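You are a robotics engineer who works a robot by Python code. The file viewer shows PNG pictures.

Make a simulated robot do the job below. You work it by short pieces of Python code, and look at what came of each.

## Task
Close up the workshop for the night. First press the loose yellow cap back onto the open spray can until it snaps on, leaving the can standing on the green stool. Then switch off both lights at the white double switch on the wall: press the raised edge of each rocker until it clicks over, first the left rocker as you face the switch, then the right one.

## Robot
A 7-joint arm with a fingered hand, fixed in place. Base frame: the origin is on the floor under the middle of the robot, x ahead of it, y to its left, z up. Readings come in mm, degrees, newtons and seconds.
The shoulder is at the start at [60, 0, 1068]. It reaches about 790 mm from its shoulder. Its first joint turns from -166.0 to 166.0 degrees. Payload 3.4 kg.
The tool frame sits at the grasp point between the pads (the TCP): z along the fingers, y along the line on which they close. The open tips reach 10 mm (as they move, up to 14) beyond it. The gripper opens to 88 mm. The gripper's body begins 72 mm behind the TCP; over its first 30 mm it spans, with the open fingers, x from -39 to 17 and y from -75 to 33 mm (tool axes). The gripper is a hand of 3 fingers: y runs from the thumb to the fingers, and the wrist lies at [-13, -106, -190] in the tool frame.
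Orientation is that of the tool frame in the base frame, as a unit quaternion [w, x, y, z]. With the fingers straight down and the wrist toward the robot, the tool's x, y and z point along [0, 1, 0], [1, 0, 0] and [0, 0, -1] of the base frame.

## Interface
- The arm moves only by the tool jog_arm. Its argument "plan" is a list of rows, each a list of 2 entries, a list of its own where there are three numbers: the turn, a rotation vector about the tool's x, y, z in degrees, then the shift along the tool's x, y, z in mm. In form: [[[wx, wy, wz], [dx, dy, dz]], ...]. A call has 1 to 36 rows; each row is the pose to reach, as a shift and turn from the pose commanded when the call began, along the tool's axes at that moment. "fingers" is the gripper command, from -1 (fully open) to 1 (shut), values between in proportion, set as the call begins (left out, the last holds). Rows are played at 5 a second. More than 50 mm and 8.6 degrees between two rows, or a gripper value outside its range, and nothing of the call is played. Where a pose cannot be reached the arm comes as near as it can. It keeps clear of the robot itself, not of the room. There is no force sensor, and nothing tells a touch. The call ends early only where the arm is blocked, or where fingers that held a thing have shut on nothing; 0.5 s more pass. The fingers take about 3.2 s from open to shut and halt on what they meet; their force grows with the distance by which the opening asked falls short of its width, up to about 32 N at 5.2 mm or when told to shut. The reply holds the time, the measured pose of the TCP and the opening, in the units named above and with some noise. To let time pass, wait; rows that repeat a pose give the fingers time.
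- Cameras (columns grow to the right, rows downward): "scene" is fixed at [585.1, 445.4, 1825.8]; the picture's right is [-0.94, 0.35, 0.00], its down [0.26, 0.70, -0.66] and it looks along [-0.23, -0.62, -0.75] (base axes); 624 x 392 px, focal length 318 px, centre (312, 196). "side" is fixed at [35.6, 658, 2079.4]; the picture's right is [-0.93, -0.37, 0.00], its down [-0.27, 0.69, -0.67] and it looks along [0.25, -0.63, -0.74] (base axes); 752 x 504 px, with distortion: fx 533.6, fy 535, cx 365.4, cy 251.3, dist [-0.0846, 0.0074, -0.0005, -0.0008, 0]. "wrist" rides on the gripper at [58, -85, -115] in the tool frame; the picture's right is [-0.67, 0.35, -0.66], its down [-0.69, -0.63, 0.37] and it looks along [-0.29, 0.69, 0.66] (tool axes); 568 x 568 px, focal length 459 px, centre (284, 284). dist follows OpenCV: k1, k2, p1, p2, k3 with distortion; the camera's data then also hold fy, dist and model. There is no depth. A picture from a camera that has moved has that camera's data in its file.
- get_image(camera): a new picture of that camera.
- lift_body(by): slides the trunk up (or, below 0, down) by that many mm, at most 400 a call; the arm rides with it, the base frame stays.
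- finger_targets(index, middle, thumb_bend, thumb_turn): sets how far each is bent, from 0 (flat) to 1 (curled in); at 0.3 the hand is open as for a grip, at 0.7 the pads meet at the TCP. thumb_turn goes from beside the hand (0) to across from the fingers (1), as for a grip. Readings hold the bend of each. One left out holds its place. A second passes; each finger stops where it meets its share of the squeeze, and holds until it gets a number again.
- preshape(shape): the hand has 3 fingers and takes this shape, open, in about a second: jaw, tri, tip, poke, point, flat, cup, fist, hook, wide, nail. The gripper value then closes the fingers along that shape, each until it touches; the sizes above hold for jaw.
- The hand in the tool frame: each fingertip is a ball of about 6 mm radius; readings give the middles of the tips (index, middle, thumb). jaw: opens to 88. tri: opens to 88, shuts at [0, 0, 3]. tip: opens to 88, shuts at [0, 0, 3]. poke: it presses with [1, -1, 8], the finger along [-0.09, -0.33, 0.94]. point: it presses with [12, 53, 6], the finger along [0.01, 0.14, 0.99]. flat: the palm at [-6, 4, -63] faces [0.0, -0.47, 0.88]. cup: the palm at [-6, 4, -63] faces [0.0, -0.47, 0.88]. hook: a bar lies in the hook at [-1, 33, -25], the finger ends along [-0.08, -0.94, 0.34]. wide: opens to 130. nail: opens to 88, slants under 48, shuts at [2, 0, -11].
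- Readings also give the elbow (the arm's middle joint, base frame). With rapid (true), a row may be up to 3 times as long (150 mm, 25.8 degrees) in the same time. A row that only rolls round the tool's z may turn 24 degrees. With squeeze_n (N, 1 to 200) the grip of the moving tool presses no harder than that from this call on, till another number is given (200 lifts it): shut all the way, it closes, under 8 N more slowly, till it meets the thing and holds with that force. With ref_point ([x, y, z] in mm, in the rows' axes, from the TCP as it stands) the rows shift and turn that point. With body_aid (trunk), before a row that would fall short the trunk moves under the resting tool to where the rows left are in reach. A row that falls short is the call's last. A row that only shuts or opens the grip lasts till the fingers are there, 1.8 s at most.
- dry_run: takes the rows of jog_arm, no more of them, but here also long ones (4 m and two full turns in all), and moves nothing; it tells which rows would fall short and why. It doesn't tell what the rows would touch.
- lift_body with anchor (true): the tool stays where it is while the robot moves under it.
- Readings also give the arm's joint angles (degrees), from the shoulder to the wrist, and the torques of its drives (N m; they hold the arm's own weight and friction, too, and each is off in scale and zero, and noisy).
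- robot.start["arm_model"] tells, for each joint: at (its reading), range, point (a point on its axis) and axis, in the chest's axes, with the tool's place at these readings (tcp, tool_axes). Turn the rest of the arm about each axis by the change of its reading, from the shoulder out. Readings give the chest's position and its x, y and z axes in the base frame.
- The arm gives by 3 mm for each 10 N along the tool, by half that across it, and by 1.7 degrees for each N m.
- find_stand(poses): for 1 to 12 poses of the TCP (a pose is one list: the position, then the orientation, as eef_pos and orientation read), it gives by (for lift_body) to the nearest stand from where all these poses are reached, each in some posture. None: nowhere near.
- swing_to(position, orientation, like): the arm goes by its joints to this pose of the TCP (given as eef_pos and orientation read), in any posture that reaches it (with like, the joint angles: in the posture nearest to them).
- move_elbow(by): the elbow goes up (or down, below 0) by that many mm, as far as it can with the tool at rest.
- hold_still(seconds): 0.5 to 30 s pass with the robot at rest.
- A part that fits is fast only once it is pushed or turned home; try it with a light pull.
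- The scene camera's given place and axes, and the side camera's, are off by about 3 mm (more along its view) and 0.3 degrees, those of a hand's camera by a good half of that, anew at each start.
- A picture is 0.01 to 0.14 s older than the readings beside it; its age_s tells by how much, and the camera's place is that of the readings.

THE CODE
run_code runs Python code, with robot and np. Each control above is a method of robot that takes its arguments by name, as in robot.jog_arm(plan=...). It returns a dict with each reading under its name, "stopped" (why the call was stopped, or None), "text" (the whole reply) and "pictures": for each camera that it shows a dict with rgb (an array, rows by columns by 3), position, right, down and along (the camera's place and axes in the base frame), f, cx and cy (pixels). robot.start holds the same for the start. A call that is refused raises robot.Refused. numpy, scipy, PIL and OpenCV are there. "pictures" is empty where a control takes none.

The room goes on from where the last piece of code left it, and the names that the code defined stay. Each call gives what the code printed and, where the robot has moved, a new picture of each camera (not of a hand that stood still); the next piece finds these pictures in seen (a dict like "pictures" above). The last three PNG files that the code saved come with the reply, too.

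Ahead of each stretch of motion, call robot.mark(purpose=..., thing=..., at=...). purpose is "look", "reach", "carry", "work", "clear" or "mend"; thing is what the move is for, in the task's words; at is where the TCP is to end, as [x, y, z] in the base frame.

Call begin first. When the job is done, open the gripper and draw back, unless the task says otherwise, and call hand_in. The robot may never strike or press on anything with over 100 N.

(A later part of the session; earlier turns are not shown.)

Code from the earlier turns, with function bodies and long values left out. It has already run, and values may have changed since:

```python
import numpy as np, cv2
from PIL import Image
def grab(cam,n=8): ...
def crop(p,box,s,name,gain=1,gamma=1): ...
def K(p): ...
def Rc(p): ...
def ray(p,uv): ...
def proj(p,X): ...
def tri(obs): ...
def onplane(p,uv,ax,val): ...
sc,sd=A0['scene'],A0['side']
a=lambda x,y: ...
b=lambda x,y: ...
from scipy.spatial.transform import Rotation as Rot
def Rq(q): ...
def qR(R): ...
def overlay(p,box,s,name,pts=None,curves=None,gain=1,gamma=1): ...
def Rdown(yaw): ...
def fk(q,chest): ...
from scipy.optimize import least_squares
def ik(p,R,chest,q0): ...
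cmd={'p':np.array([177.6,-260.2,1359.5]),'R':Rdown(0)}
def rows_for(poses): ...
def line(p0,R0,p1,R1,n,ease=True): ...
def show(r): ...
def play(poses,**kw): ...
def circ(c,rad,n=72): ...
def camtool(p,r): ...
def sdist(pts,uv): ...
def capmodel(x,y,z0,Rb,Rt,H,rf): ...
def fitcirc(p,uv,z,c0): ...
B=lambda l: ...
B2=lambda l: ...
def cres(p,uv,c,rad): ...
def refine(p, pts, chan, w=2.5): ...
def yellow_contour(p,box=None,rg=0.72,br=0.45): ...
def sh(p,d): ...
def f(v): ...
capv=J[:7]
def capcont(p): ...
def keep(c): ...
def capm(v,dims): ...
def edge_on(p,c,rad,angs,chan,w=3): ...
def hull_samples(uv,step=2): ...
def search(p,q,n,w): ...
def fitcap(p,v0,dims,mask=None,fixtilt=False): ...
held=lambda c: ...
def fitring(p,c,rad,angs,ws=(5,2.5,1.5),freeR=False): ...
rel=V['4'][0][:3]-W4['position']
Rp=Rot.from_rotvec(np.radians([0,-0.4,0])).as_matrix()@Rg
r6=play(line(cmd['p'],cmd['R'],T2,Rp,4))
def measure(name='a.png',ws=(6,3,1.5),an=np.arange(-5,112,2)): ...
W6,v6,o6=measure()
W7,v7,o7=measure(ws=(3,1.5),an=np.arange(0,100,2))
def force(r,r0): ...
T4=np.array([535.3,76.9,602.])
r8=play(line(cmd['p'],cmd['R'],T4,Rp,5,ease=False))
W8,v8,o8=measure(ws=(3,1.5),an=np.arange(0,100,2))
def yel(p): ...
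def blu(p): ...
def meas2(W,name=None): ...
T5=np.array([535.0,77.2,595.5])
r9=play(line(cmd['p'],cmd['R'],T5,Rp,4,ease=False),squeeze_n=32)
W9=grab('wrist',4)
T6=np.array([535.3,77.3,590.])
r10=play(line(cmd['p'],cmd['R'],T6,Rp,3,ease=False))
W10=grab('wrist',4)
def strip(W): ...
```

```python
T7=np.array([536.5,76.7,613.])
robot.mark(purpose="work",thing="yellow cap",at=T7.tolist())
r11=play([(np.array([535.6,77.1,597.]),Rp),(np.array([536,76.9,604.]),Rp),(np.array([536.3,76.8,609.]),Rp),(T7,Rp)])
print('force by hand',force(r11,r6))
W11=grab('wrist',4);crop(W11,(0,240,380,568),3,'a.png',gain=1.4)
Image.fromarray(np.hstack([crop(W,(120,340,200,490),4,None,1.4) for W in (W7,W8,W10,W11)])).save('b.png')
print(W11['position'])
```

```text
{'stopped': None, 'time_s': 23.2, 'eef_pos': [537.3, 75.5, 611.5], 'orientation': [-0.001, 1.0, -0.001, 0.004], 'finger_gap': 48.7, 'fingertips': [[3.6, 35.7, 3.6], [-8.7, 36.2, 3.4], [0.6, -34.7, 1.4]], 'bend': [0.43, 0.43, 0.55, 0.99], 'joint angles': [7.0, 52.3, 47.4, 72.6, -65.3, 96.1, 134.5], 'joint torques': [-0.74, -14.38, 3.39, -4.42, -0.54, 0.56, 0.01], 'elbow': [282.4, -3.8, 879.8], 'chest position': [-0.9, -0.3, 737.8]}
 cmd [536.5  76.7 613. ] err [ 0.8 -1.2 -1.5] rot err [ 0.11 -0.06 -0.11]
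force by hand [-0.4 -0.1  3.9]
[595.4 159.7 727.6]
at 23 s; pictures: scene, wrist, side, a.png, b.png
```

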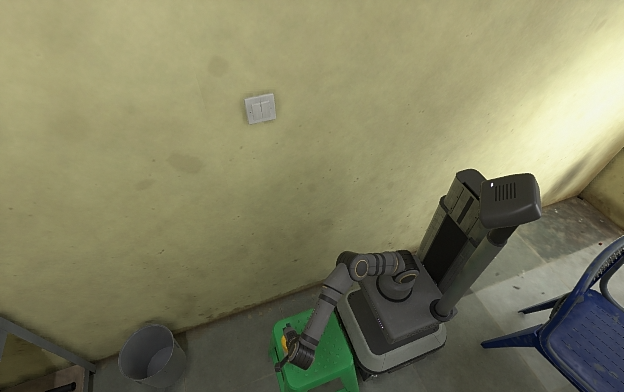

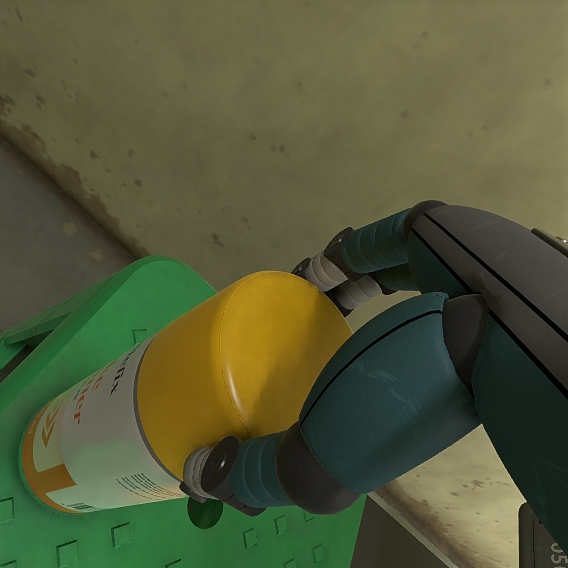

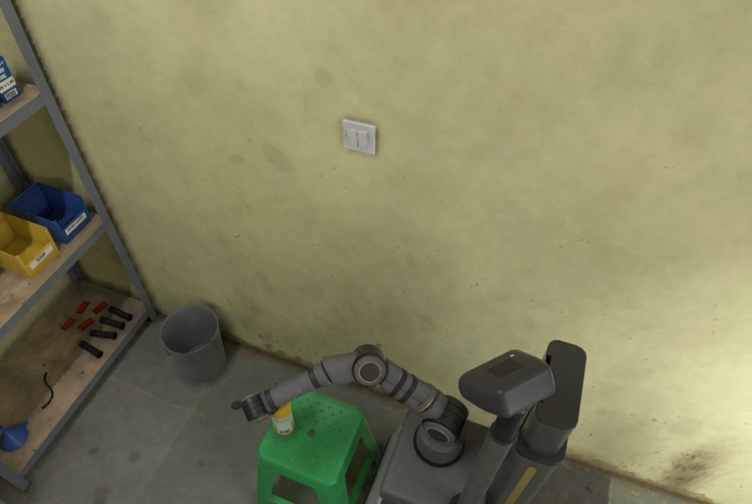

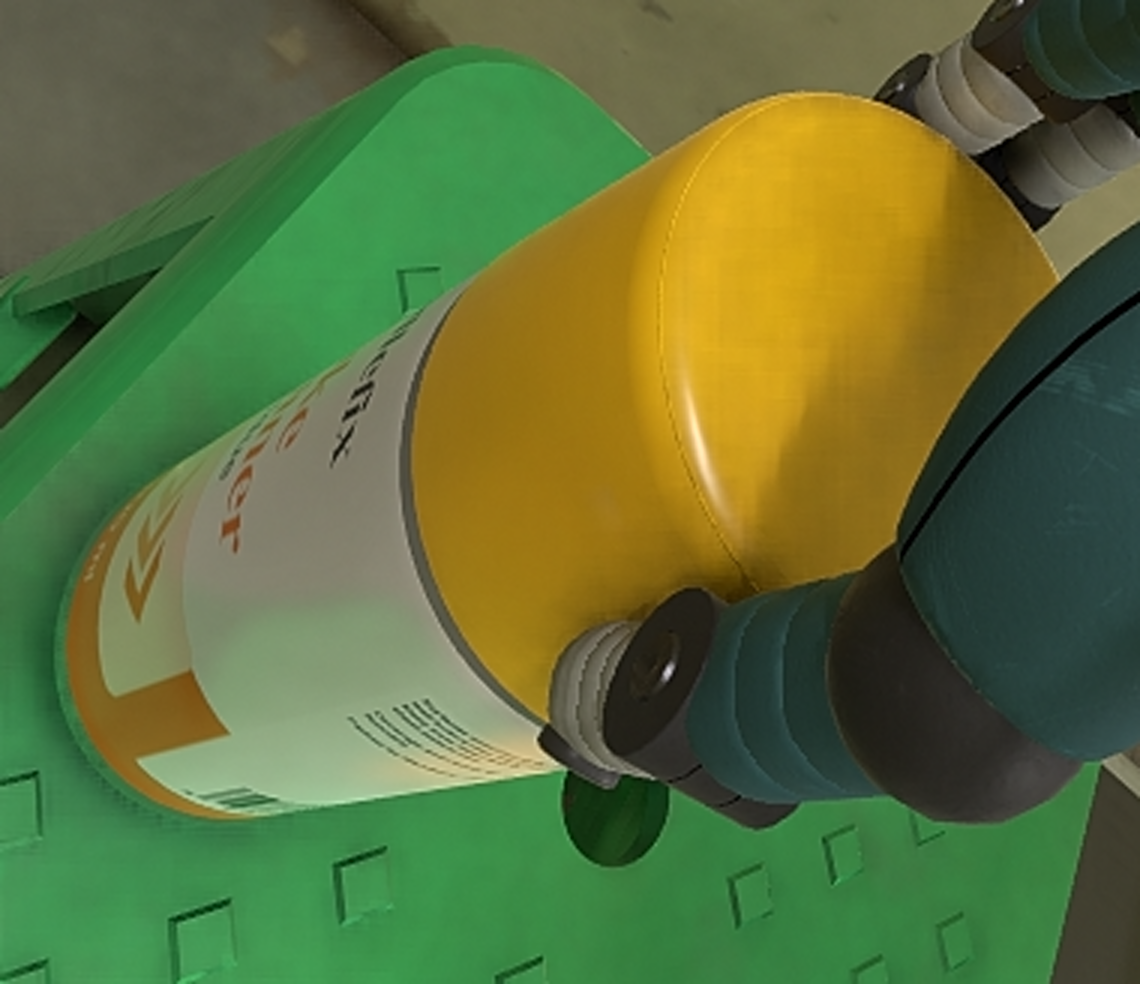

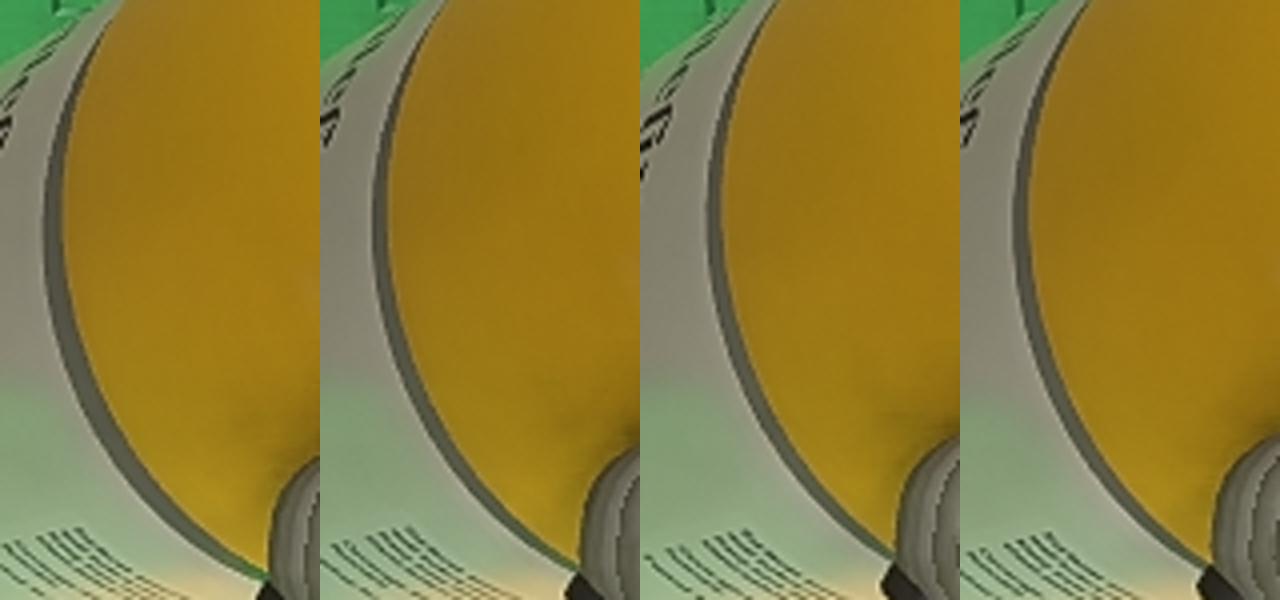

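```python
T8=np.array([536.5,76.9,606.])
robot.mark(purpose="carry",thing="spray can",at=T8.tolist())
r12=play(line(cmd['p'],cmd['R'],T8,Rp,3,ease=False))
fz=force(r12,r6);print('force by hand',fz)
if fz[2]<1.5:
    robot.mark(purpose="clear",thing="yellow cap",at=T8.tolist())
    r13=play([(T8,Rp)],fingers=-1,squeeze_n=200)
Rs=np.array([[1,0,0],[0,0,1],[0,-1,0.]]).T
print(robot.find_stand(poses=[[461,-270,1310]+qR(Rs),[461,-360,1310]+qR(Rs),[436,-360,1310]+qR(Rs)])['text'])
```

```text
{'stopped': None, 'time_s': 24.2, 'eef_pos': [536.8, 76.3, 607.4], 'orientation': [0.0, 1.0, 0.0, 0.004], 'finger_gap': 48.7, 'fingertips': [[3.8, 35.6, 3.5], [-8.7, 36.2, 3.4], [0.6, -34.7, 1.4]], 'bend': [0.43, 0.43, 0.55, 0.98], 'joint angles': [6.7, 52.8, 47.1, 72.7, -65.4, 95.6, 134.9], 'joint torques': [0.77, -12.1, 2.43, -2.92, -0.23, 0.29, 0.01], 'elbow': [283.9, -1.9, 875.8], 'chest position': [-1.1, -0.2, 738.1]}
 cmd [536.5  76.9 606. ] err [ 0.3 -0.6  1.4] rot err [ 0.   -0.06 -0.  ]
force by hand [-0.3 -1.4 -2.1]
{'stopped': None, 'time_s': 25.8, 'eef_pos': [537.9, 75.9, 606.1], 'orientation': [-0.001, 1.0, -0.001, 0.002], 'finger_gap': 81.0, 'fingertips': [[5.1, 49.6, 1.9], [-10.6, 48.8, 3.7], [-0.2, -50.4, 0.9]], 'bend': [0.3, 0.3, 0.35, 0.97], 'joint angles': [6.8, 52.8, 47.1, 72.8, -65.4, 95.6, 134.9], 'joint torques': [-0.17, -12.6, 2.97, -3.47, -0.35, 0.26, -0.01], 'elbow': [283.9, -1.9, 875.8], 'chest position': [-1.1, -0.3, 737.9]}
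 cmd [536.5  76.9 606. ] err [ 1.4 -1.   0.1] rot err [ 0.11  0.17 -0.11]
by: 300.0
at 26 s; pictures: scene, wrist, side
```

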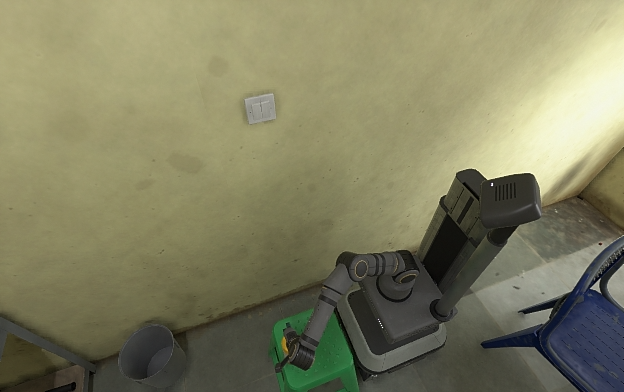

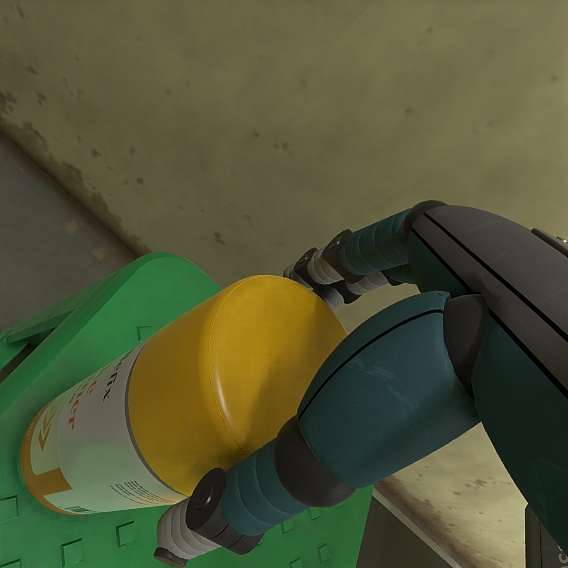

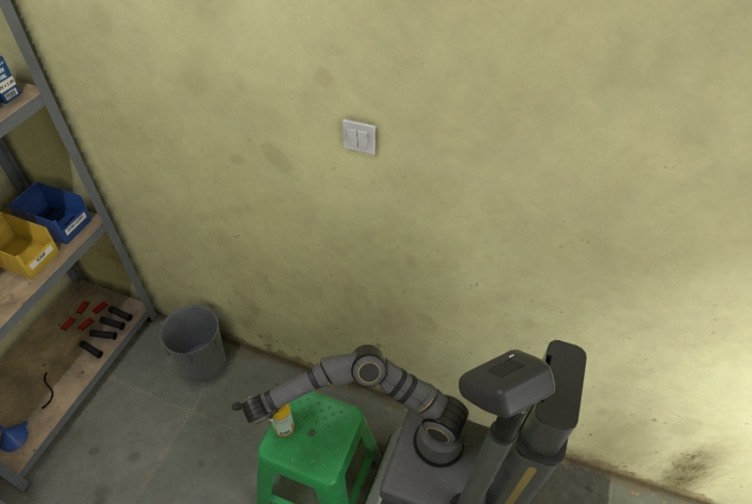

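```python
W13=grab('wrist',4)
v,c,e=fitcap(yel(W13),[*(W13['position']+rel+[3,1,2]),0,0],capv[3:],held);v,c,e=fitcap(yel(W13),v,capv[3:],held);print(v.round(2),e,(v[:3]-W13['position']).round(1))
if np.abs(v[3:]).max()<3:
    robot.mark(purpose="clear",thing="spray can",at=[537,76,936])
    r14=robot.lift_body(by=330);cmd['p'][2]+=330;show(r14)
    cmd['p']=cmd['p']+[1,-0.6,0]
    for tilt in (0,10):
        Rs=Rot.from_rotvec(np.radians([-tilt,0,0])).as_matrix()@np.array([[1,0,0],[0,0,1],[0,-1,0.]]).T
        print(Rs@[-0.09,-0.33,0.94])
        path=line(cmd['p'],cmd['R'],[460,-265,1312],Rs,16)
        print(robot.dry_run(plan=rows_for(path+[([460,-350,1312],Rs),([435,-350,1312],Rs)]))['text'])
        q=np.array(r14['joint angles']);ch=np.array(r14['chest position'])
        for p_,R_ in path+[(np.array([460,-340,1312]),Rs)]:
            q,e=ik(p_,R_,ch,q)
        print(q.round(),e,fk(q,ch)[2].round())
```

```text
[535.92  80.25 580.84   0.47  -0.1 ] 0.1511839706651686 [ -58.8  -79.6 -141.6]
{'stopped': None, 'time_s': 32.7, 'eef_pos': [537.2, 77.2, 934.2], 'orientation': [-0.001, 1.0, -0.001, 0.002], 'finger_gap': 80.8, 'fingertips': [[5.1, 50.5, 2.4], [-10.6, 48.8, 3.7], [0.4, -50.5, 0.2]], 'bend': [0.3, 0.3, 0.35, 0.97], 'joint angles': [7.3, 53.5, 48.2, 72.7, -66.4, 96.1, 135.3], 'joint torques': [-0.44, -12.93, 2.95, -3.3, -0.27, 0.2, -0.03], 'elbow': [285.4, -1.1, 1205.0], 'chest position': [-0.3, 1.1, 1066.4]}
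 cmd [536.5  76.9 936. ] err [ 0.7  0.3 -1.8] rot err [ 0.11  0.17 -0.11]
[-0.09 -0.94 -0.33]
every row is in reach
fingertips at the last pose, as now bent (base frame): [[441.0, -351.0, 1362.0], [426.0, -353.0, 1361.0], [436.0, -350.0, 1262.0]]
[  32.   19.   13.   95. -135.   91.  120.] 0.0014768760719509042 [[  61.    1.  913.]
 [  61.    1. 1067.]
 [  83.  -13. 1140.]
 [ 165.  -55. 1301.]
 [ 264.  -90. 1292.]
 [ 447. -150. 1206.]
 [ 447. -206. 1248.]]
[-0.09       -0.98302319 -0.16175727]
every row is in reach
fingertips at the last pose, as now bent (base frame): [[441.0, -343.0, 1361.0], [426.0, -345.0, 1361.0], [436.0, -359.0, 1263.0]]
[  29.   23.    7.   95. -143.   97.  125.] 0.0016461241362713801 [[  61.    1.  913.]
 [  61.    1. 1067.]
 [  88.  -14. 1138.]
 [ 180.  -61. 1292.]
 [ 275. -102. 1275.]
 [ 447. -171. 1175.]
 [ 447. -219. 1226.]]
at 33 s; pictures: scene, wrist, side
```

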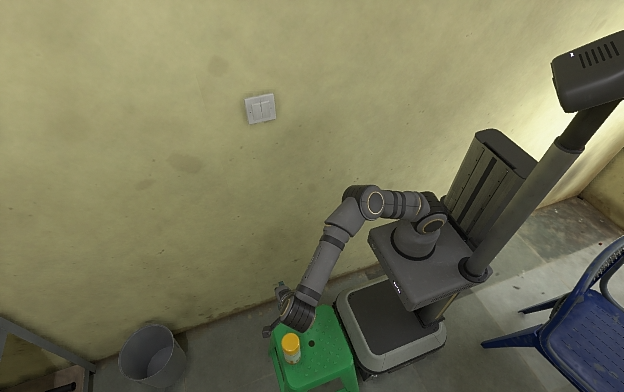

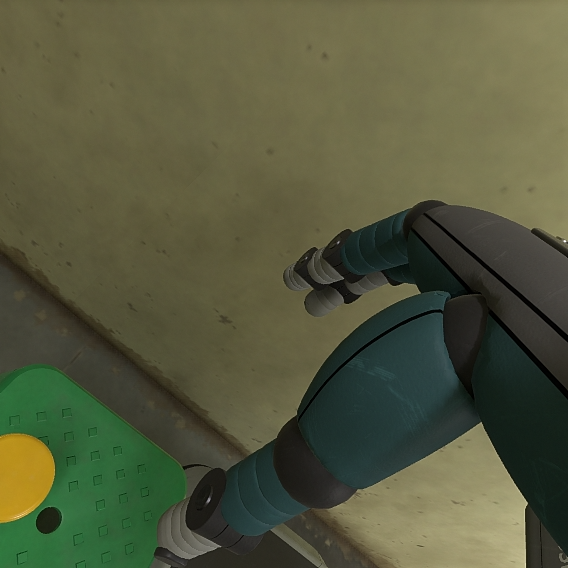

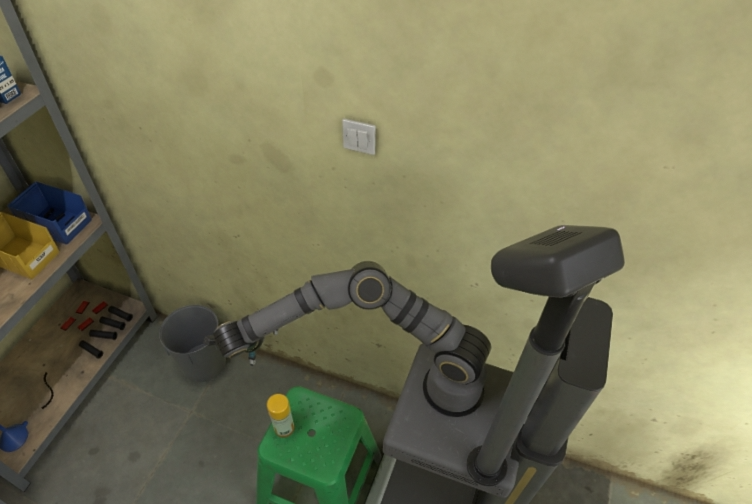

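```python
A1={c:grab(c,6) for c in ('scene','side')}
robot.mark(purpose="reach",thing="left rocker",at=[460,-265,1314])
r15=robot.preshape(shape='poke');show(r15)
print(np.array(r15['fingertips'])@Rs.T)
r16=play(line(cmd['p'],cmd['R'],[460,-265,1314],Rs,16))
W16=grab('wrist',6);print(W16['position'],camtool(W16,r16))
u=proj(W16,[448,-346,1300])[0];print(u)
crop(W16,(20,270,320,568),4,'a.png',gain=1.3)
```

```text
{'stopped': None, 'time_s': 37.1, 'eef_pos': [536.9, 76.9, 935.6], 'orientation': [-0.001, 1.0, -0.001, 0.002], 'finger_gap': 0.3, 'fingertips': [[0.1, 5.1, 3.9], [-7.9, -2.9, -35.2], [10.1, 2.3, -32.0]], 'bend': [0.67, 0.9, 1.0, 0.92], 'joint angles': [7.3, 53.4, 48.2, 72.7, -66.3, 96.2, 135.2], 'joint torques': [-0.06, -12.73, 3.23, -3.4, -0.28, 0.26, -0.02], 'elbow': [285.4, -1.1, 1205.0], 'chest position': [-0.3, 1.2, 1066.3]}
 cmd [537.5  76.3 936. ] err [-0.6  0.6 -0.4] rot err [ 0.11  0.17 -0.11]
[[ 0.1        -2.95514453  5.69974743]
 [-7.9        34.16165319 -8.96835834]
 [10.1        31.91323891 -3.29168385]]
{'stopped': None, 'time_s': 40.9, 'eef_pos': [459.7, -264.6, 1315.1], 'orientation': [0.766, 0.642, 0.001, -0.003], 'finger_gap': 0.3, 'fingertips': [[1.9, 0.6, 2.3], [-9.1, -2.9, -39.9], [4.9, -3.3, -34.3]], 'bend': [0.71, 0.93, 1.0, 1.0], 'joint angles': [7.6, 18.2, -7.3, 102.2, -135.3, 101.9, 121.4], 'joint torques': [0.21, -8.94, -0.33, -4.67, -0.45, 0.18, 0.02], 'elbow': [170.4, -18.5, 1304.3], 'chest position': [-0.1, 0.9, 1067.8]}
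 cmd [ 460. -265. 1314.] err [-0.3  0.4  1.1] rot err [-0.07  0.31 -0.19]
[ 518.1 -166.8 1212.1] (array([  58.6297162 ,  -83.97656172, -114.43292123]), array([[-0.67018913,  0.34904445, -0.65495917],
       [-0.68495427, -0.63066554,  0.36476504],
       [-0.28574894,  0.69316959,  0.66178248]]))
[135.97052995 490.76018251]
at 41 s; pictures: scene, wrist, side, a.png
```

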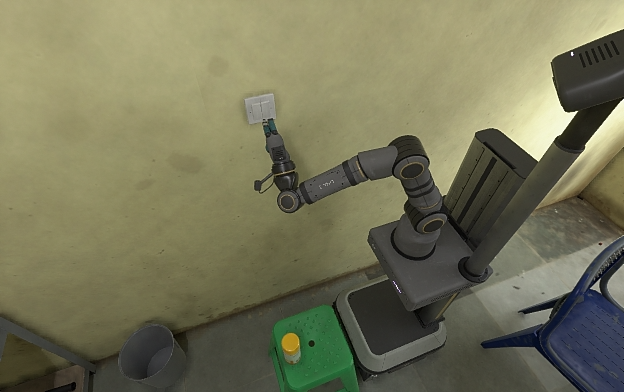

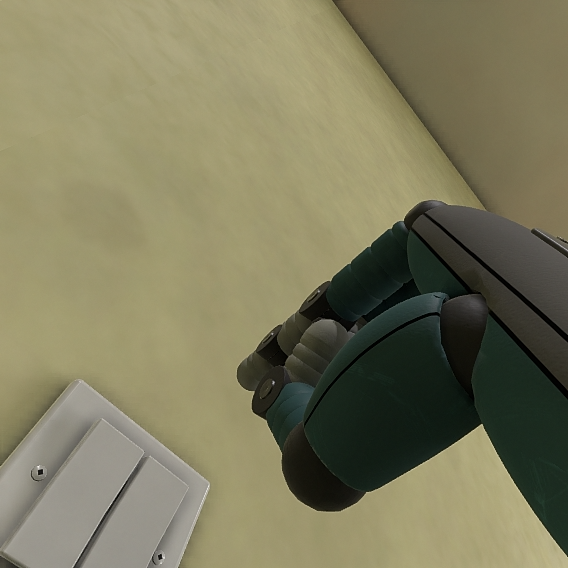

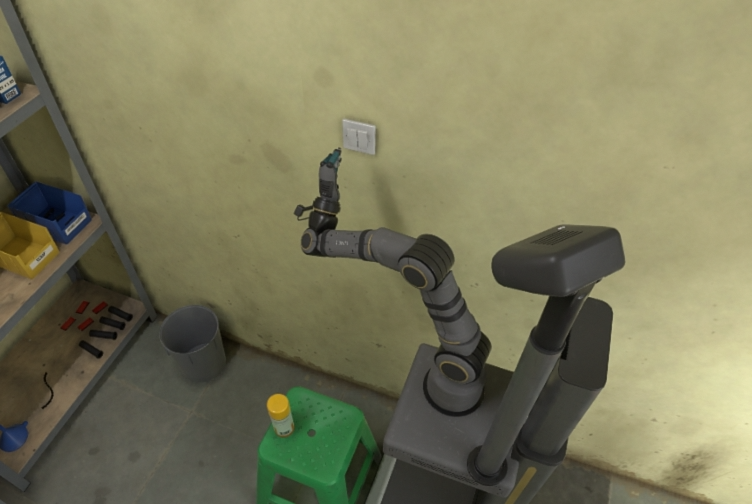

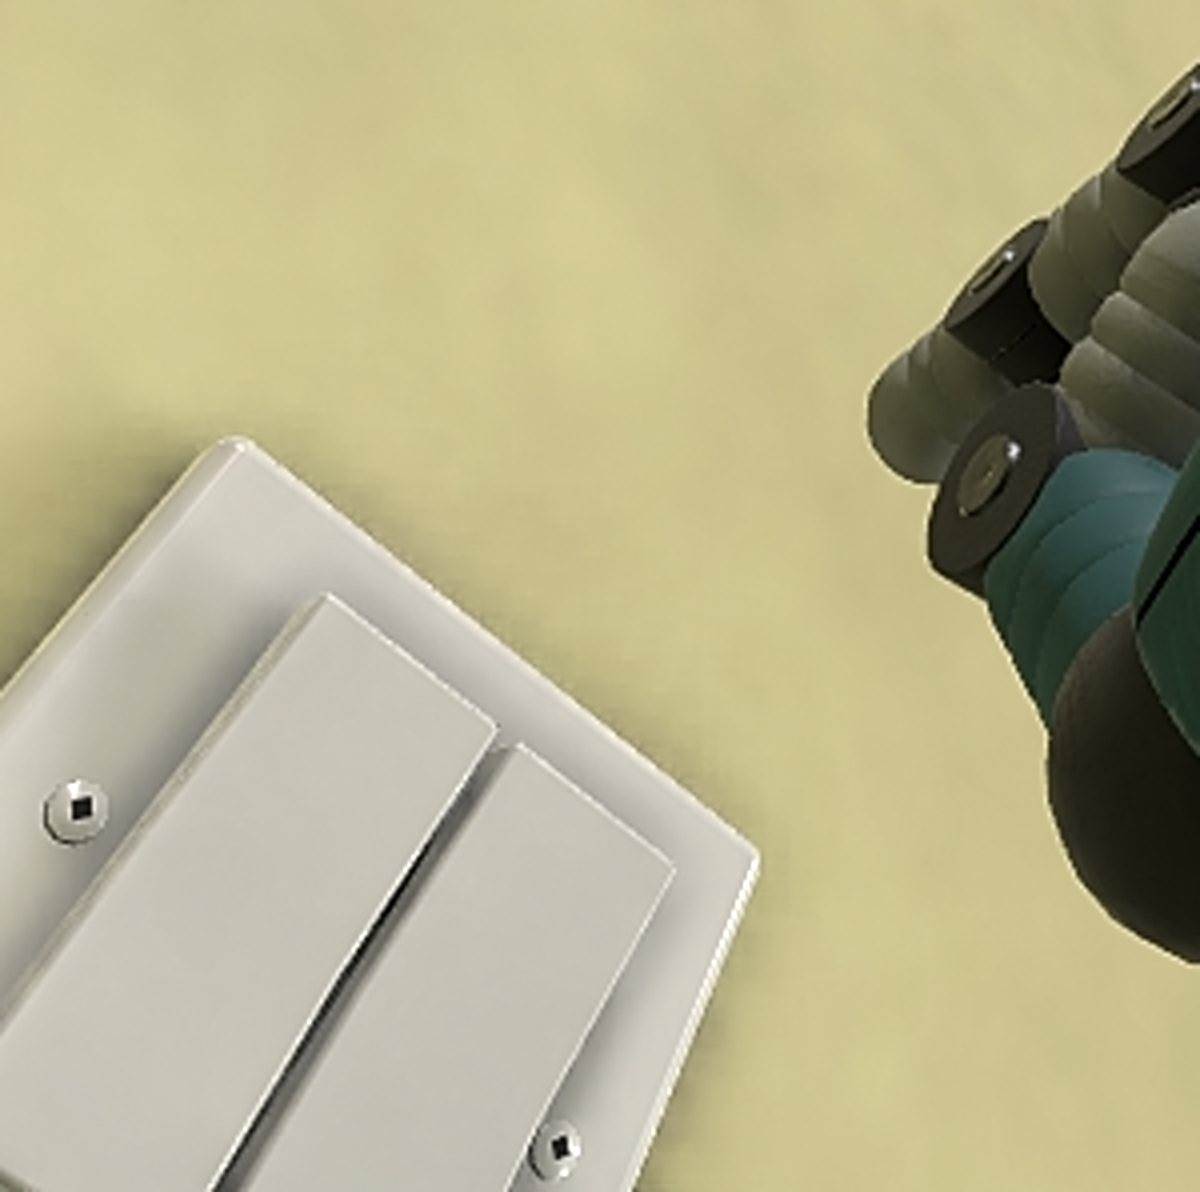

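```python
a=lambda x,y:(235+x/16,83+y/16); b=lambda x,y:(330+x/14,105+y/14); w=lambda x,y:(20+x/4,270+y/4)
for n,u,v,k in [('TL',(157,270),(178,222),(243,440)),('TR',(612,185),(628,310),(760,853)),('screwL',(246,470),(229,430),(81,808)),('screwR',(574,403),(549,503),(560,1148)),('rockTL',(272,355),(243,342),(329,594)),('rockTR',(546,300),(512,392),(675,869))]:
    print(n,tri([(sc,a(*u)),(sd,b(*v)),(W16,w(*k))]),tri([(sc,a(*u)),(W16,w(*k))])[0].round(1),tri([(sd,b(*v)),(W16,w(*k))])[0].round(1))
def linefit(p,u0,u1,w_=1.0):
    u0=np.array(u0,float);u1=np.array(u1,float);t=np.linspace(.05,.95,40);q=u0+t[:,None]*(u1-u0);d=(u1-u0)/np.linalg.norm(u1-u0);n=np.array([d[1],-d[0]])
    e=search(p,q,np.tile(n,(40,1)),w_);off=(e-q)@n
    s=least_squares(lambda v:v[0]+v[1]*t-off,[0,0],loss='soft_l1',f_scale=.2).x
    return u0+n*s[0],u1+n*(s[0]+s[1])
def tilt_of(p,u0,u1):
    n=np.cross(ray(p,u0)[1],ray(p,u1)[1]);d=np.cross(n,[1,0,0]);d*=np.sign(d[2]);return round(np.degrees(np.arctan2(d[1],d[2])),1)
for n,u0,u1 in [('plate L',(243,450),(0,728)),('L left',(329,596),(0,1037)),('L right',(497,727),(210,1190)),('R left',(520,746),(247,1190)),('R right',(675,869),(507,1190)),('plate R',(760,860),(635,1190))]:
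    print(n,tilt_of(W16,w(*u0),w(*u1)),tilt_of(W16,*linefit(W16,w(*u0),w(*u1))))
tip=np.array(r16['eef_pos'])+Rq(r16['orientation'])@r16['fingertips'][0]
print('tip',tip,proj(W16,tip),w(935,415),onplane(W16,w(935,415),1,tip[1]))
crop(W16,(0,400,168,568),6,'a.png',gain=1.3)
```

```text
TL (array([ 490.95034064, -358.58195344, 1332.52017309]), [4.9, 4.4, 1.7]) [ 489.1 -364.1 1334. ] [ 492.6 -356.3 1329.7]
TR (array([ 408.40680857, -360.19581   , 1332.81382116]), [3.6, 3.0, 1.5]) [ 406.1 -364.2 1333.7] [ 410.4 -359.1 1330.7]
screwL (array([ 481.57755926, -356.33552554, 1291.60349009]), [4.4, 3.9, 1.8]) [ 479.4 -362.2 1292.1] [ 483.2 -354.1 1289.4]
screwR (array([ 420.37083493, -356.60685789, 1291.58293672]), [4.5, 3.9, 1.9]) [ 417.1 -362.6 1291.9] [ 422.5 -354.6 1289.3]
rockTL (array([ 475.01195802, -348.17713183, 1318.34296646]), [4.9, 4.2, 1.7]) [ 473.  -353.7 1319.8] [ 476.9 -345.9 1315.6]
rockTR (array([ 424.77135709, -349.3699707 , 1318.68450034]), [4.1, 3.7, 1.7]) [ 422.  -354.3 1319.5] [ 426.8 -347.7 1316.3]
plate L 15.9 3.5
L left 8.3 8.7
L right 7.2 8.3
R left 8.6 8.1
R right 9.1 11.0
plate R -2.1 -0.2
tip [ 461.59815202 -266.76602505 1316.0825245 ] [[257.10734339 368.76191201]] (253.75, 373.75) [ 462.07493087 -266.76602505 1313.3411321 ]
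at 41 s; pictures: a.png
```

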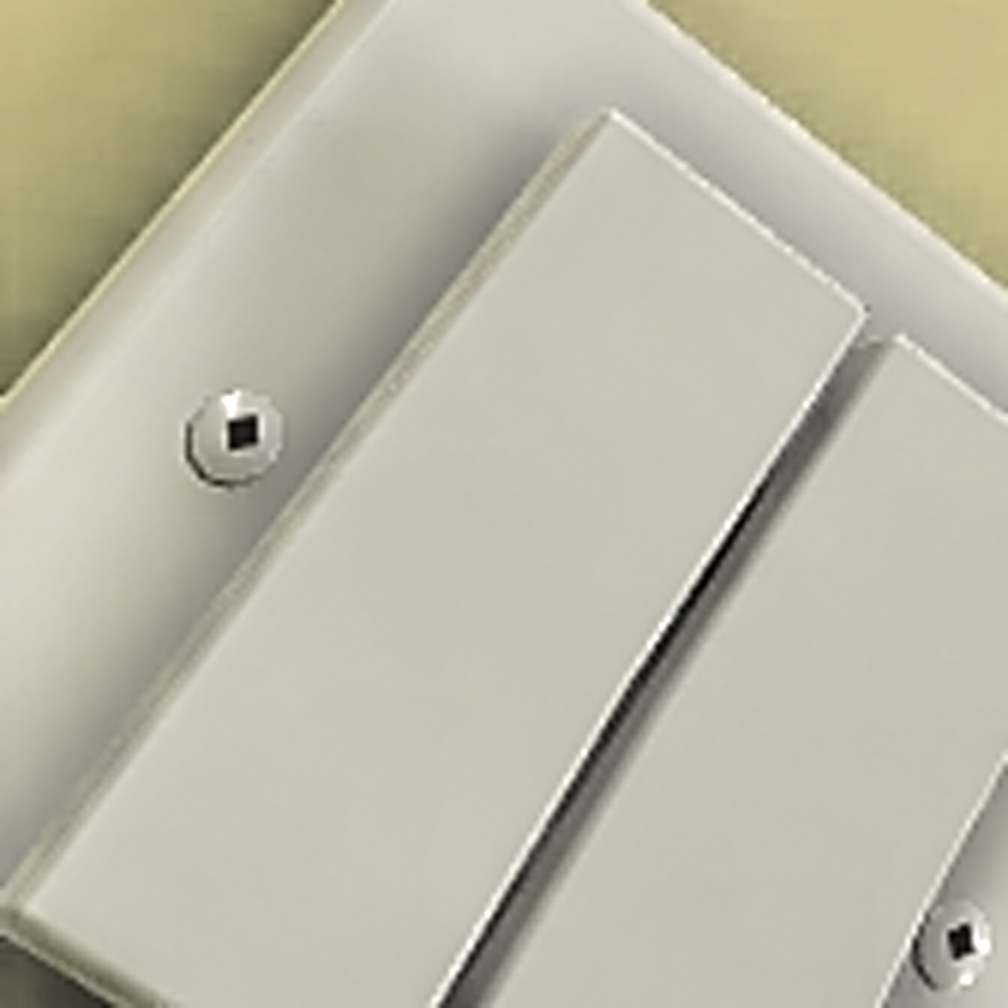

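```python
robot.mark(purpose="reach",thing="left rocker",at=[461,-328,1312])
r17=play(line(cmd['p'],cmd['R'],[461,-328,1312],Rs,5))
W17=grab('wrist',6);print(W17['position'],camtool(W17,r17))
crop(W17,(60,260,380,568),4,'a.png',gain=1.3)
```

```text
{'stopped': None, 'time_s': 43.0, 'eef_pos': [463.2, -327.1, 1310.2], 'orientation': [0.766, 0.643, 0.001, -0.002], 'finger_gap': 0.3, 'fingertips': [[1.9, 0.6, 2.3], [-9.1, -2.9, -39.9], [4.9, -3.3, -34.3]], 'bend': [0.71, 0.93, 1.0, 1.0], 'joint angles': [13.3, 23.1, -10.8, 96.2, -137.1, 95.4, 127.1], 'joint torques': [-0.43, -10.58, -0.17, -4.36, -0.33, 0.37, 0.0], 'elbow': [189.3, -36.5, 1295.7], 'chest position': [0.0, 0.8, 1067.8]}
 cmd [ 461. -328. 1312.] err [ 2.2  0.9 -1.8] rot err [ 0.02  0.24 -0.1 ]
[ 518.9 -229.7 1207.6] (array([  55.94728427,  -83.92865758, -113.76243589]), array([[-0.66830502,  0.34832272, -0.65730185],
       [-0.68649204, -0.62902066,  0.36464738],
       [-0.28653961,  0.69496839,  0.65950103]]))
at 43 s; pictures: scene, wrist, side, a.png
```

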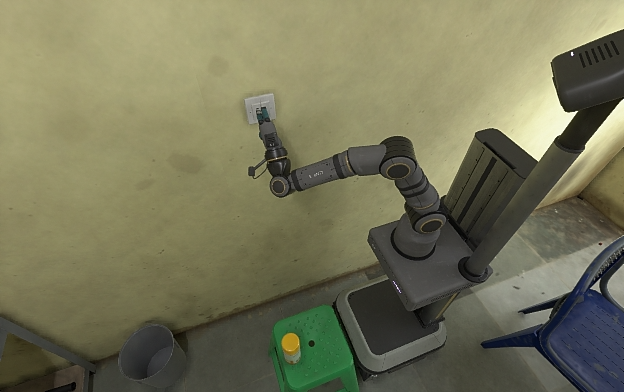

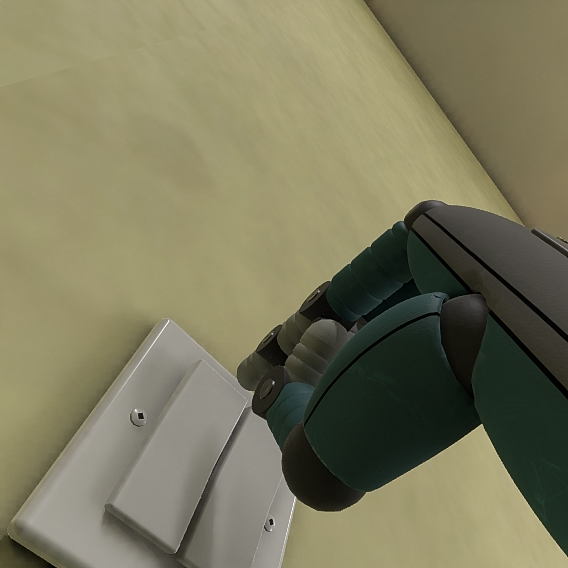

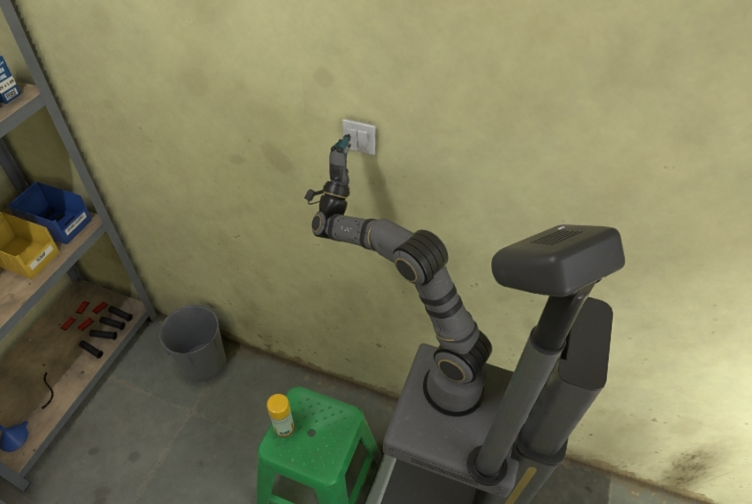

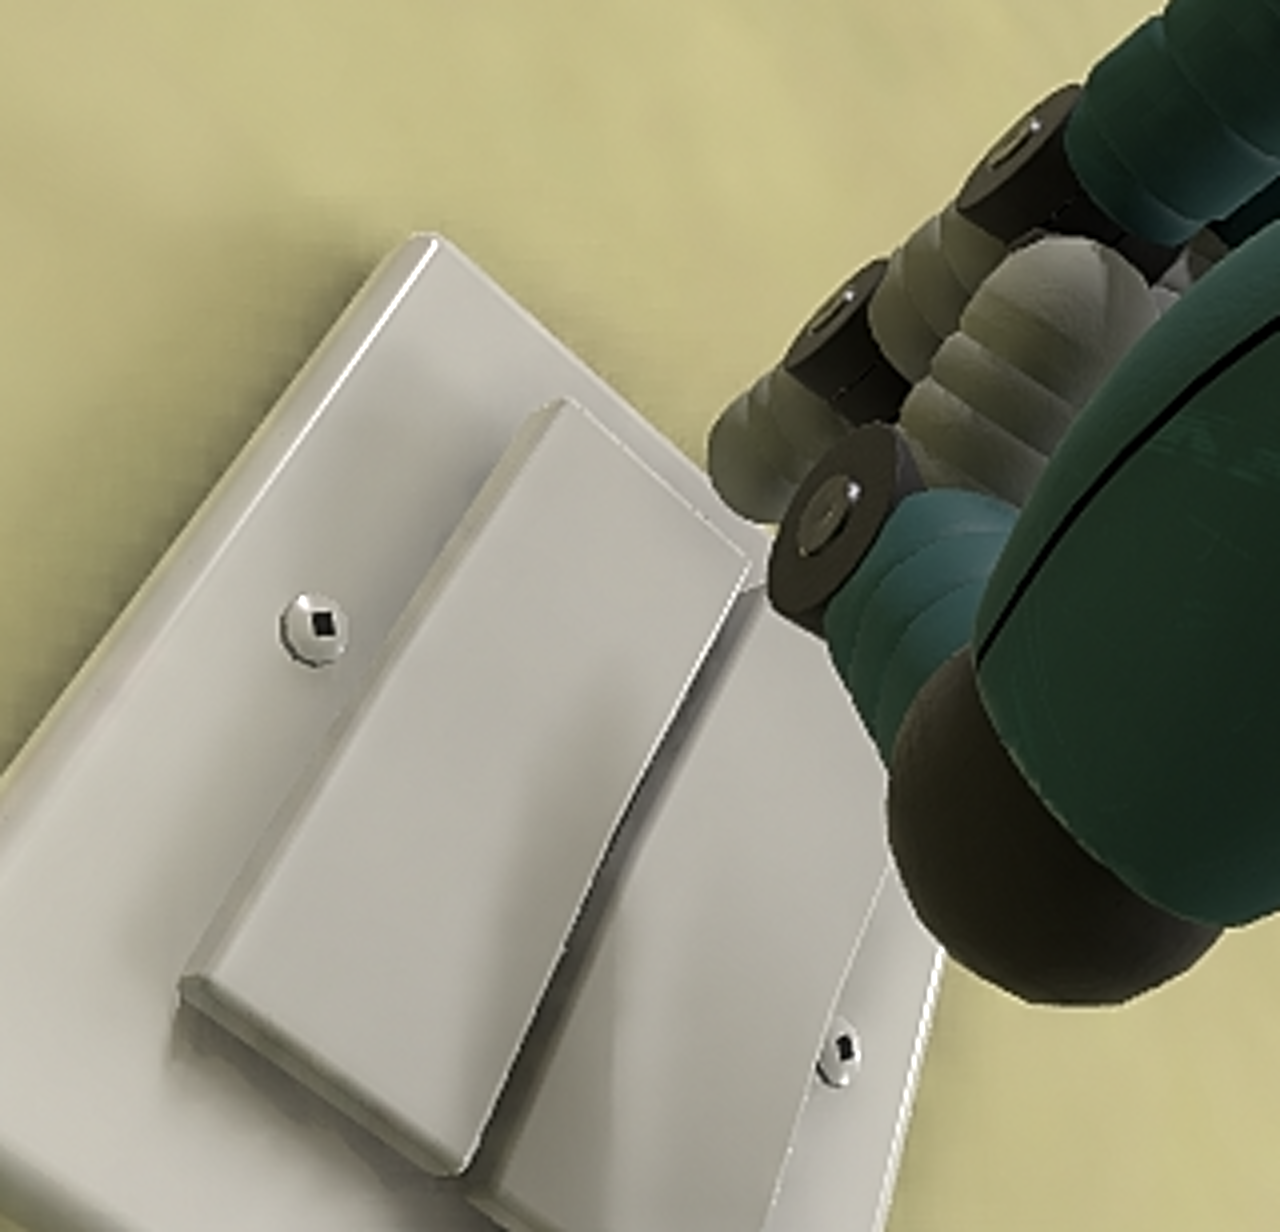

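```python
w2=lambda x,y:(60+x/4,260+y/4)
F={}
for n,k,m in [('screwL',w(81,808),w2(322,624)),('screwR',w(560,1148),w2(844,1048)),('L TL',w(329,594),w2(568,400)),('L TR',w(497,727),w2(749,563)),('L BL',(20/6,400+905/6),w2(202,978)),('R TL',w(520,746),w2(766,587))]:
    F[n]=tri([(W16,k),(W17,m)]);print(n,F[n],onplane(W17,m,1,F[n][0][1]).round(1))
tip=np.array(r17['eef_pos'])+Rq(r17['orientation'])@r17['fingertips'][0]
print('tip',tip,onplane(W17,w(935,415),1,tip[1]))
for n,u0,u1 in [('L left',(568,400),(202,978)),('L right',(749,563),(468,1165)),('R right',(885,875),(768,1228))]: print(n,tilt_of(W17,w2(*u0),w2(*u1)))
```

```text
screwL (array([ 480.75997261, -355.66971282, 1288.96702352]), [1.0, 1.0]) [ 479.8 -355.7 1288.5]
screwR (array([ 421.12649758, -354.47924976, 1288.05873183]), [0.8, 0.8]) [ 420.6 -354.5 1287.5]
L TL (array([ 474.57541368, -348.64195094, 1316.32641796]), [1.1, 1.1]) [ 473.5 -348.6 1315.8]
L TR (array([ 451.58226732, -347.83699944, 1315.59607326]), [1.0, 1.0]) [ 450.7 -347.8 1315. ]
L BL (array([ 475.60749446, -353.28461424, 1262.18642116]), [0.9, 0.9]) [ 474.9 -353.3 1261.6]
R TL (array([ 447.38850462, -350.31361939, 1316.98334698]), [0.9, 0.9]) [ 446.7 -350.3 1316.5]
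tip [ 465.10019896 -329.26462523 1311.18165245] [ 462.86851266 -329.26462523 1308.60740815]
L left 9.1
L right 6.4
R right 5.4
at 43 s; pictures: none, as the robot has not moved
```

```python
robot.mark(purpose="work",thing="left rocker",at=[461,-349.5,1311.5])
r18=play([(np.array([460.5,y,1311.5]),Rs) for y in (-334,-339,-343,-346.5,-349.5)])
print('force',force(r18,r17))
W18=grab('wrist',4);print(W18['position'])
crop(W18,(60,260,380,568),4,'a.png',gain=1.3)
```

```text
{'stopped': None, 'time_s': 44.2, 'eef_pos': [461.8, -347.1, 1310.3], 'orientation': [0.767, 0.642, 0.001, -0.002], 'finger_gap': 0.3, 'fingertips': [[2.4, -0.1, 2.7], [-9.1, -2.9, -39.9], [4.9, -3.3, -34.3]], 'bend': [0.71, 0.93, 1.0, 1.0], 'joint angles': [15.2, 24.8, -11.8, 93.9, -137.6, 93.3, 128.8], 'joint torques': [1.29, -9.89, -1.14, -4.84, -0.17, -0.14, 0.04], 'elbow': [190.0, -45.1, 1288.9], 'chest position': [-0.1, 1.3, 1067.7]}
 cmd [ 460.5 -349.5 1311.5] err [ 1.3  2.4 -1.2] rot err [-0.14  0.24 -0.1 ]
force [ 1.7 -5.1  1.4]
[ 519.2 -249.  1206.8]
at 44 s; pictures: scene, wrist, side, a.png
```

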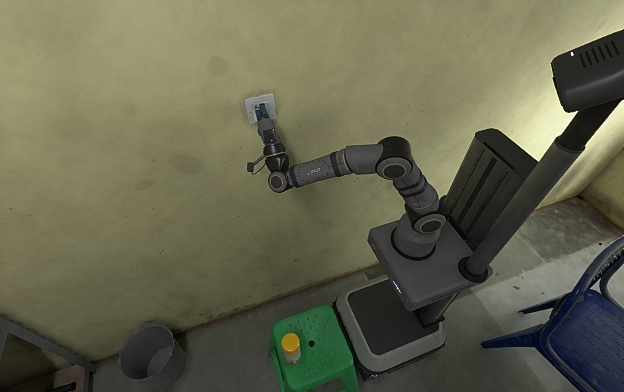

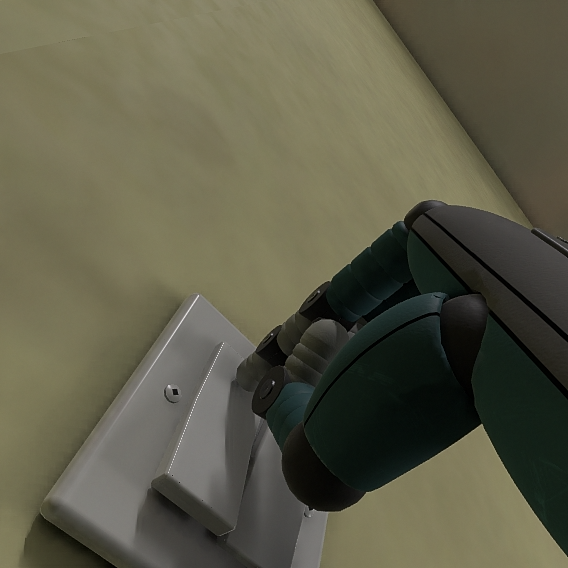

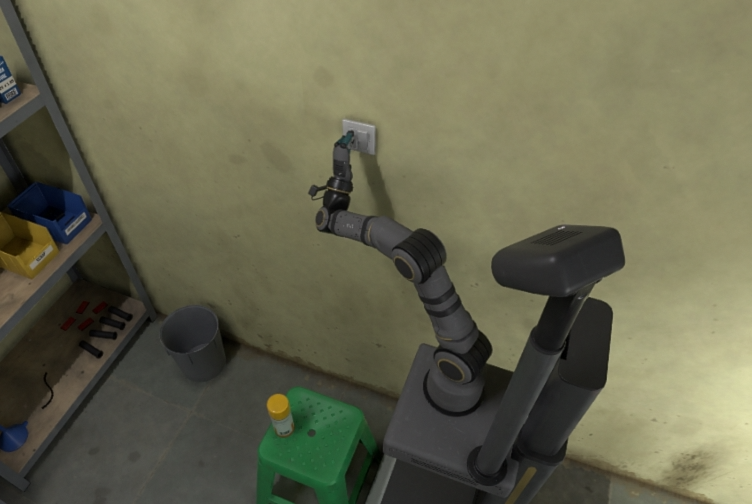

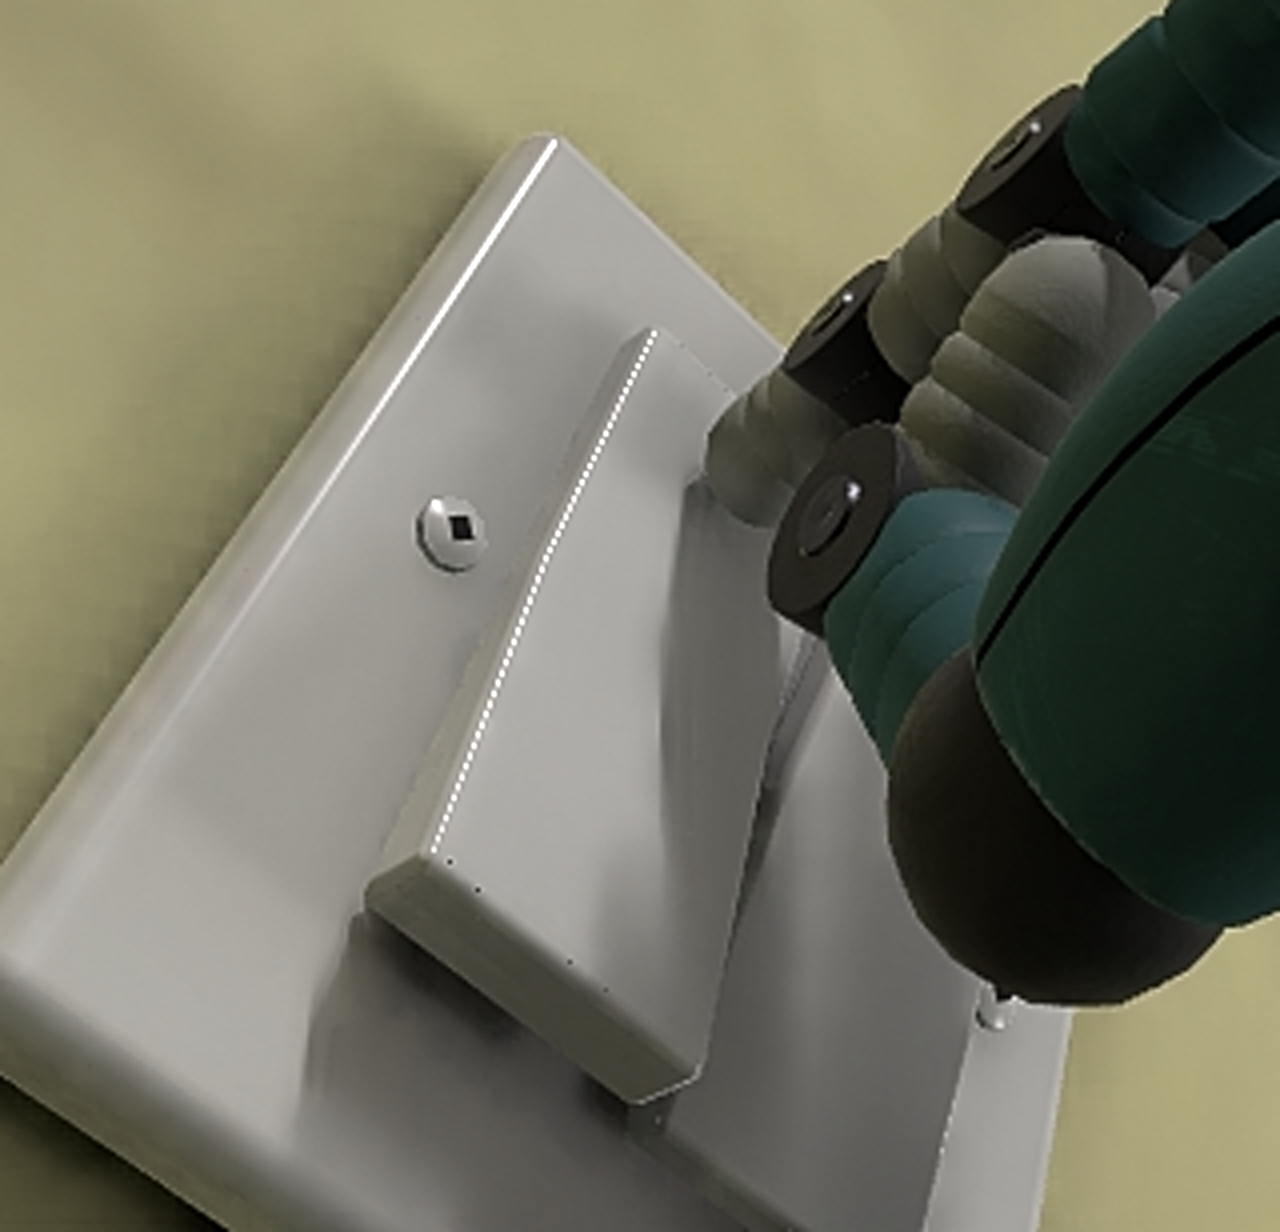

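```python
print('left tilt',tilt_of(W18,w2(657,328),w2(432,855)))
robot.mark(purpose="reach",thing="right rocker",at=[435,-333,1311.5])
r19=play([(np.array([x,y,1311.5]),Rs) for x,y in ((460.5,-341),(458,-332),(448,-328),(438,-329),(435,-333))])
W19=grab('wrist',3);crop(W19,(20,220,380,568),3,'b.png',gain=1.3)
if not r19['stopped'] and abs(r19['eef_pos'][0]-436)<4 and abs(r19['eef_pos'][2]-1310.5)<3.5:
    robot.mark(purpose="work",thing="right rocker",at=[435,-349.5,1311.5])
    r20=play([(np.array([435,y,1311.3]),Rs) for y in (-339,-343,-346.5,-349.5)])
    print('force',force(r20,r19))
    W20=grab('wrist',4);crop(W20,(20,220,380,568),3,'a.png',gain=1.8)
```

```text
left tilt -6.8
{'stopped': None, 'time_s': 45.6, 'eef_pos': [436.3, -333.5, 1312.1], 'orientation': [0.766, 0.643, 0.001, -0.002], 'finger_gap': 0.3, 'fingertips': [[1.9, 1.0, 3.2], [-9.1, -2.9, -39.9], [4.9, -3.3, -34.3]], 'bend': [0.71, 0.93, 1.0, 1.0], 'joint angles': [13.9, 18.8, -12.0, 102.5, -138.2, 95.9, 129.8], 'joint torques': [0.08, -9.05, -0.28, -4.81, -0.29, 0.28, 0.01], 'elbow': [171.0, -36.7, 1304.5], 'chest position': [-0.1, 0.7, 1067.8]}
 cmd [ 435.  -333.  1311.5] err [ 1.3 -0.5  0.6] rot err [ 0.02  0.24 -0.1 ]
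{'stopped': None, 'time_s': 46.6, 'eef_pos': [435.9, -348.5, 1312.0], 'orientation': [0.766, 0.642, 0.0, -0.003], 'finger_gap': 0.3, 'fingertips': [[1.9, -0.3, 3.1], [-9.1, -2.9, -39.9], [4.9, -3.3, -34.3]], 'bend': [0.71, 0.93, 1.0, 1.0], 'joint angles': [15.3, 20.1, -12.8, 100.7, -138.7, 94.2, 131.0], 'joint torques': [1.14, -9.02, -1.04, -4.6, -0.17, 0.02, 0.0], 'elbow': [175.9, -39.7, 1301.7], 'chest position': [-0.2, 1.1, 1067.8]}
 cmd [ 435.  -349.5 1311.3] err [0.9 1.  0.7] rot err [-0.07  0.22 -0.26]
force [ 0.4 -2.7  0.3]
at 47 s; pictures: scene, wrist, side, b.png, a.png
```

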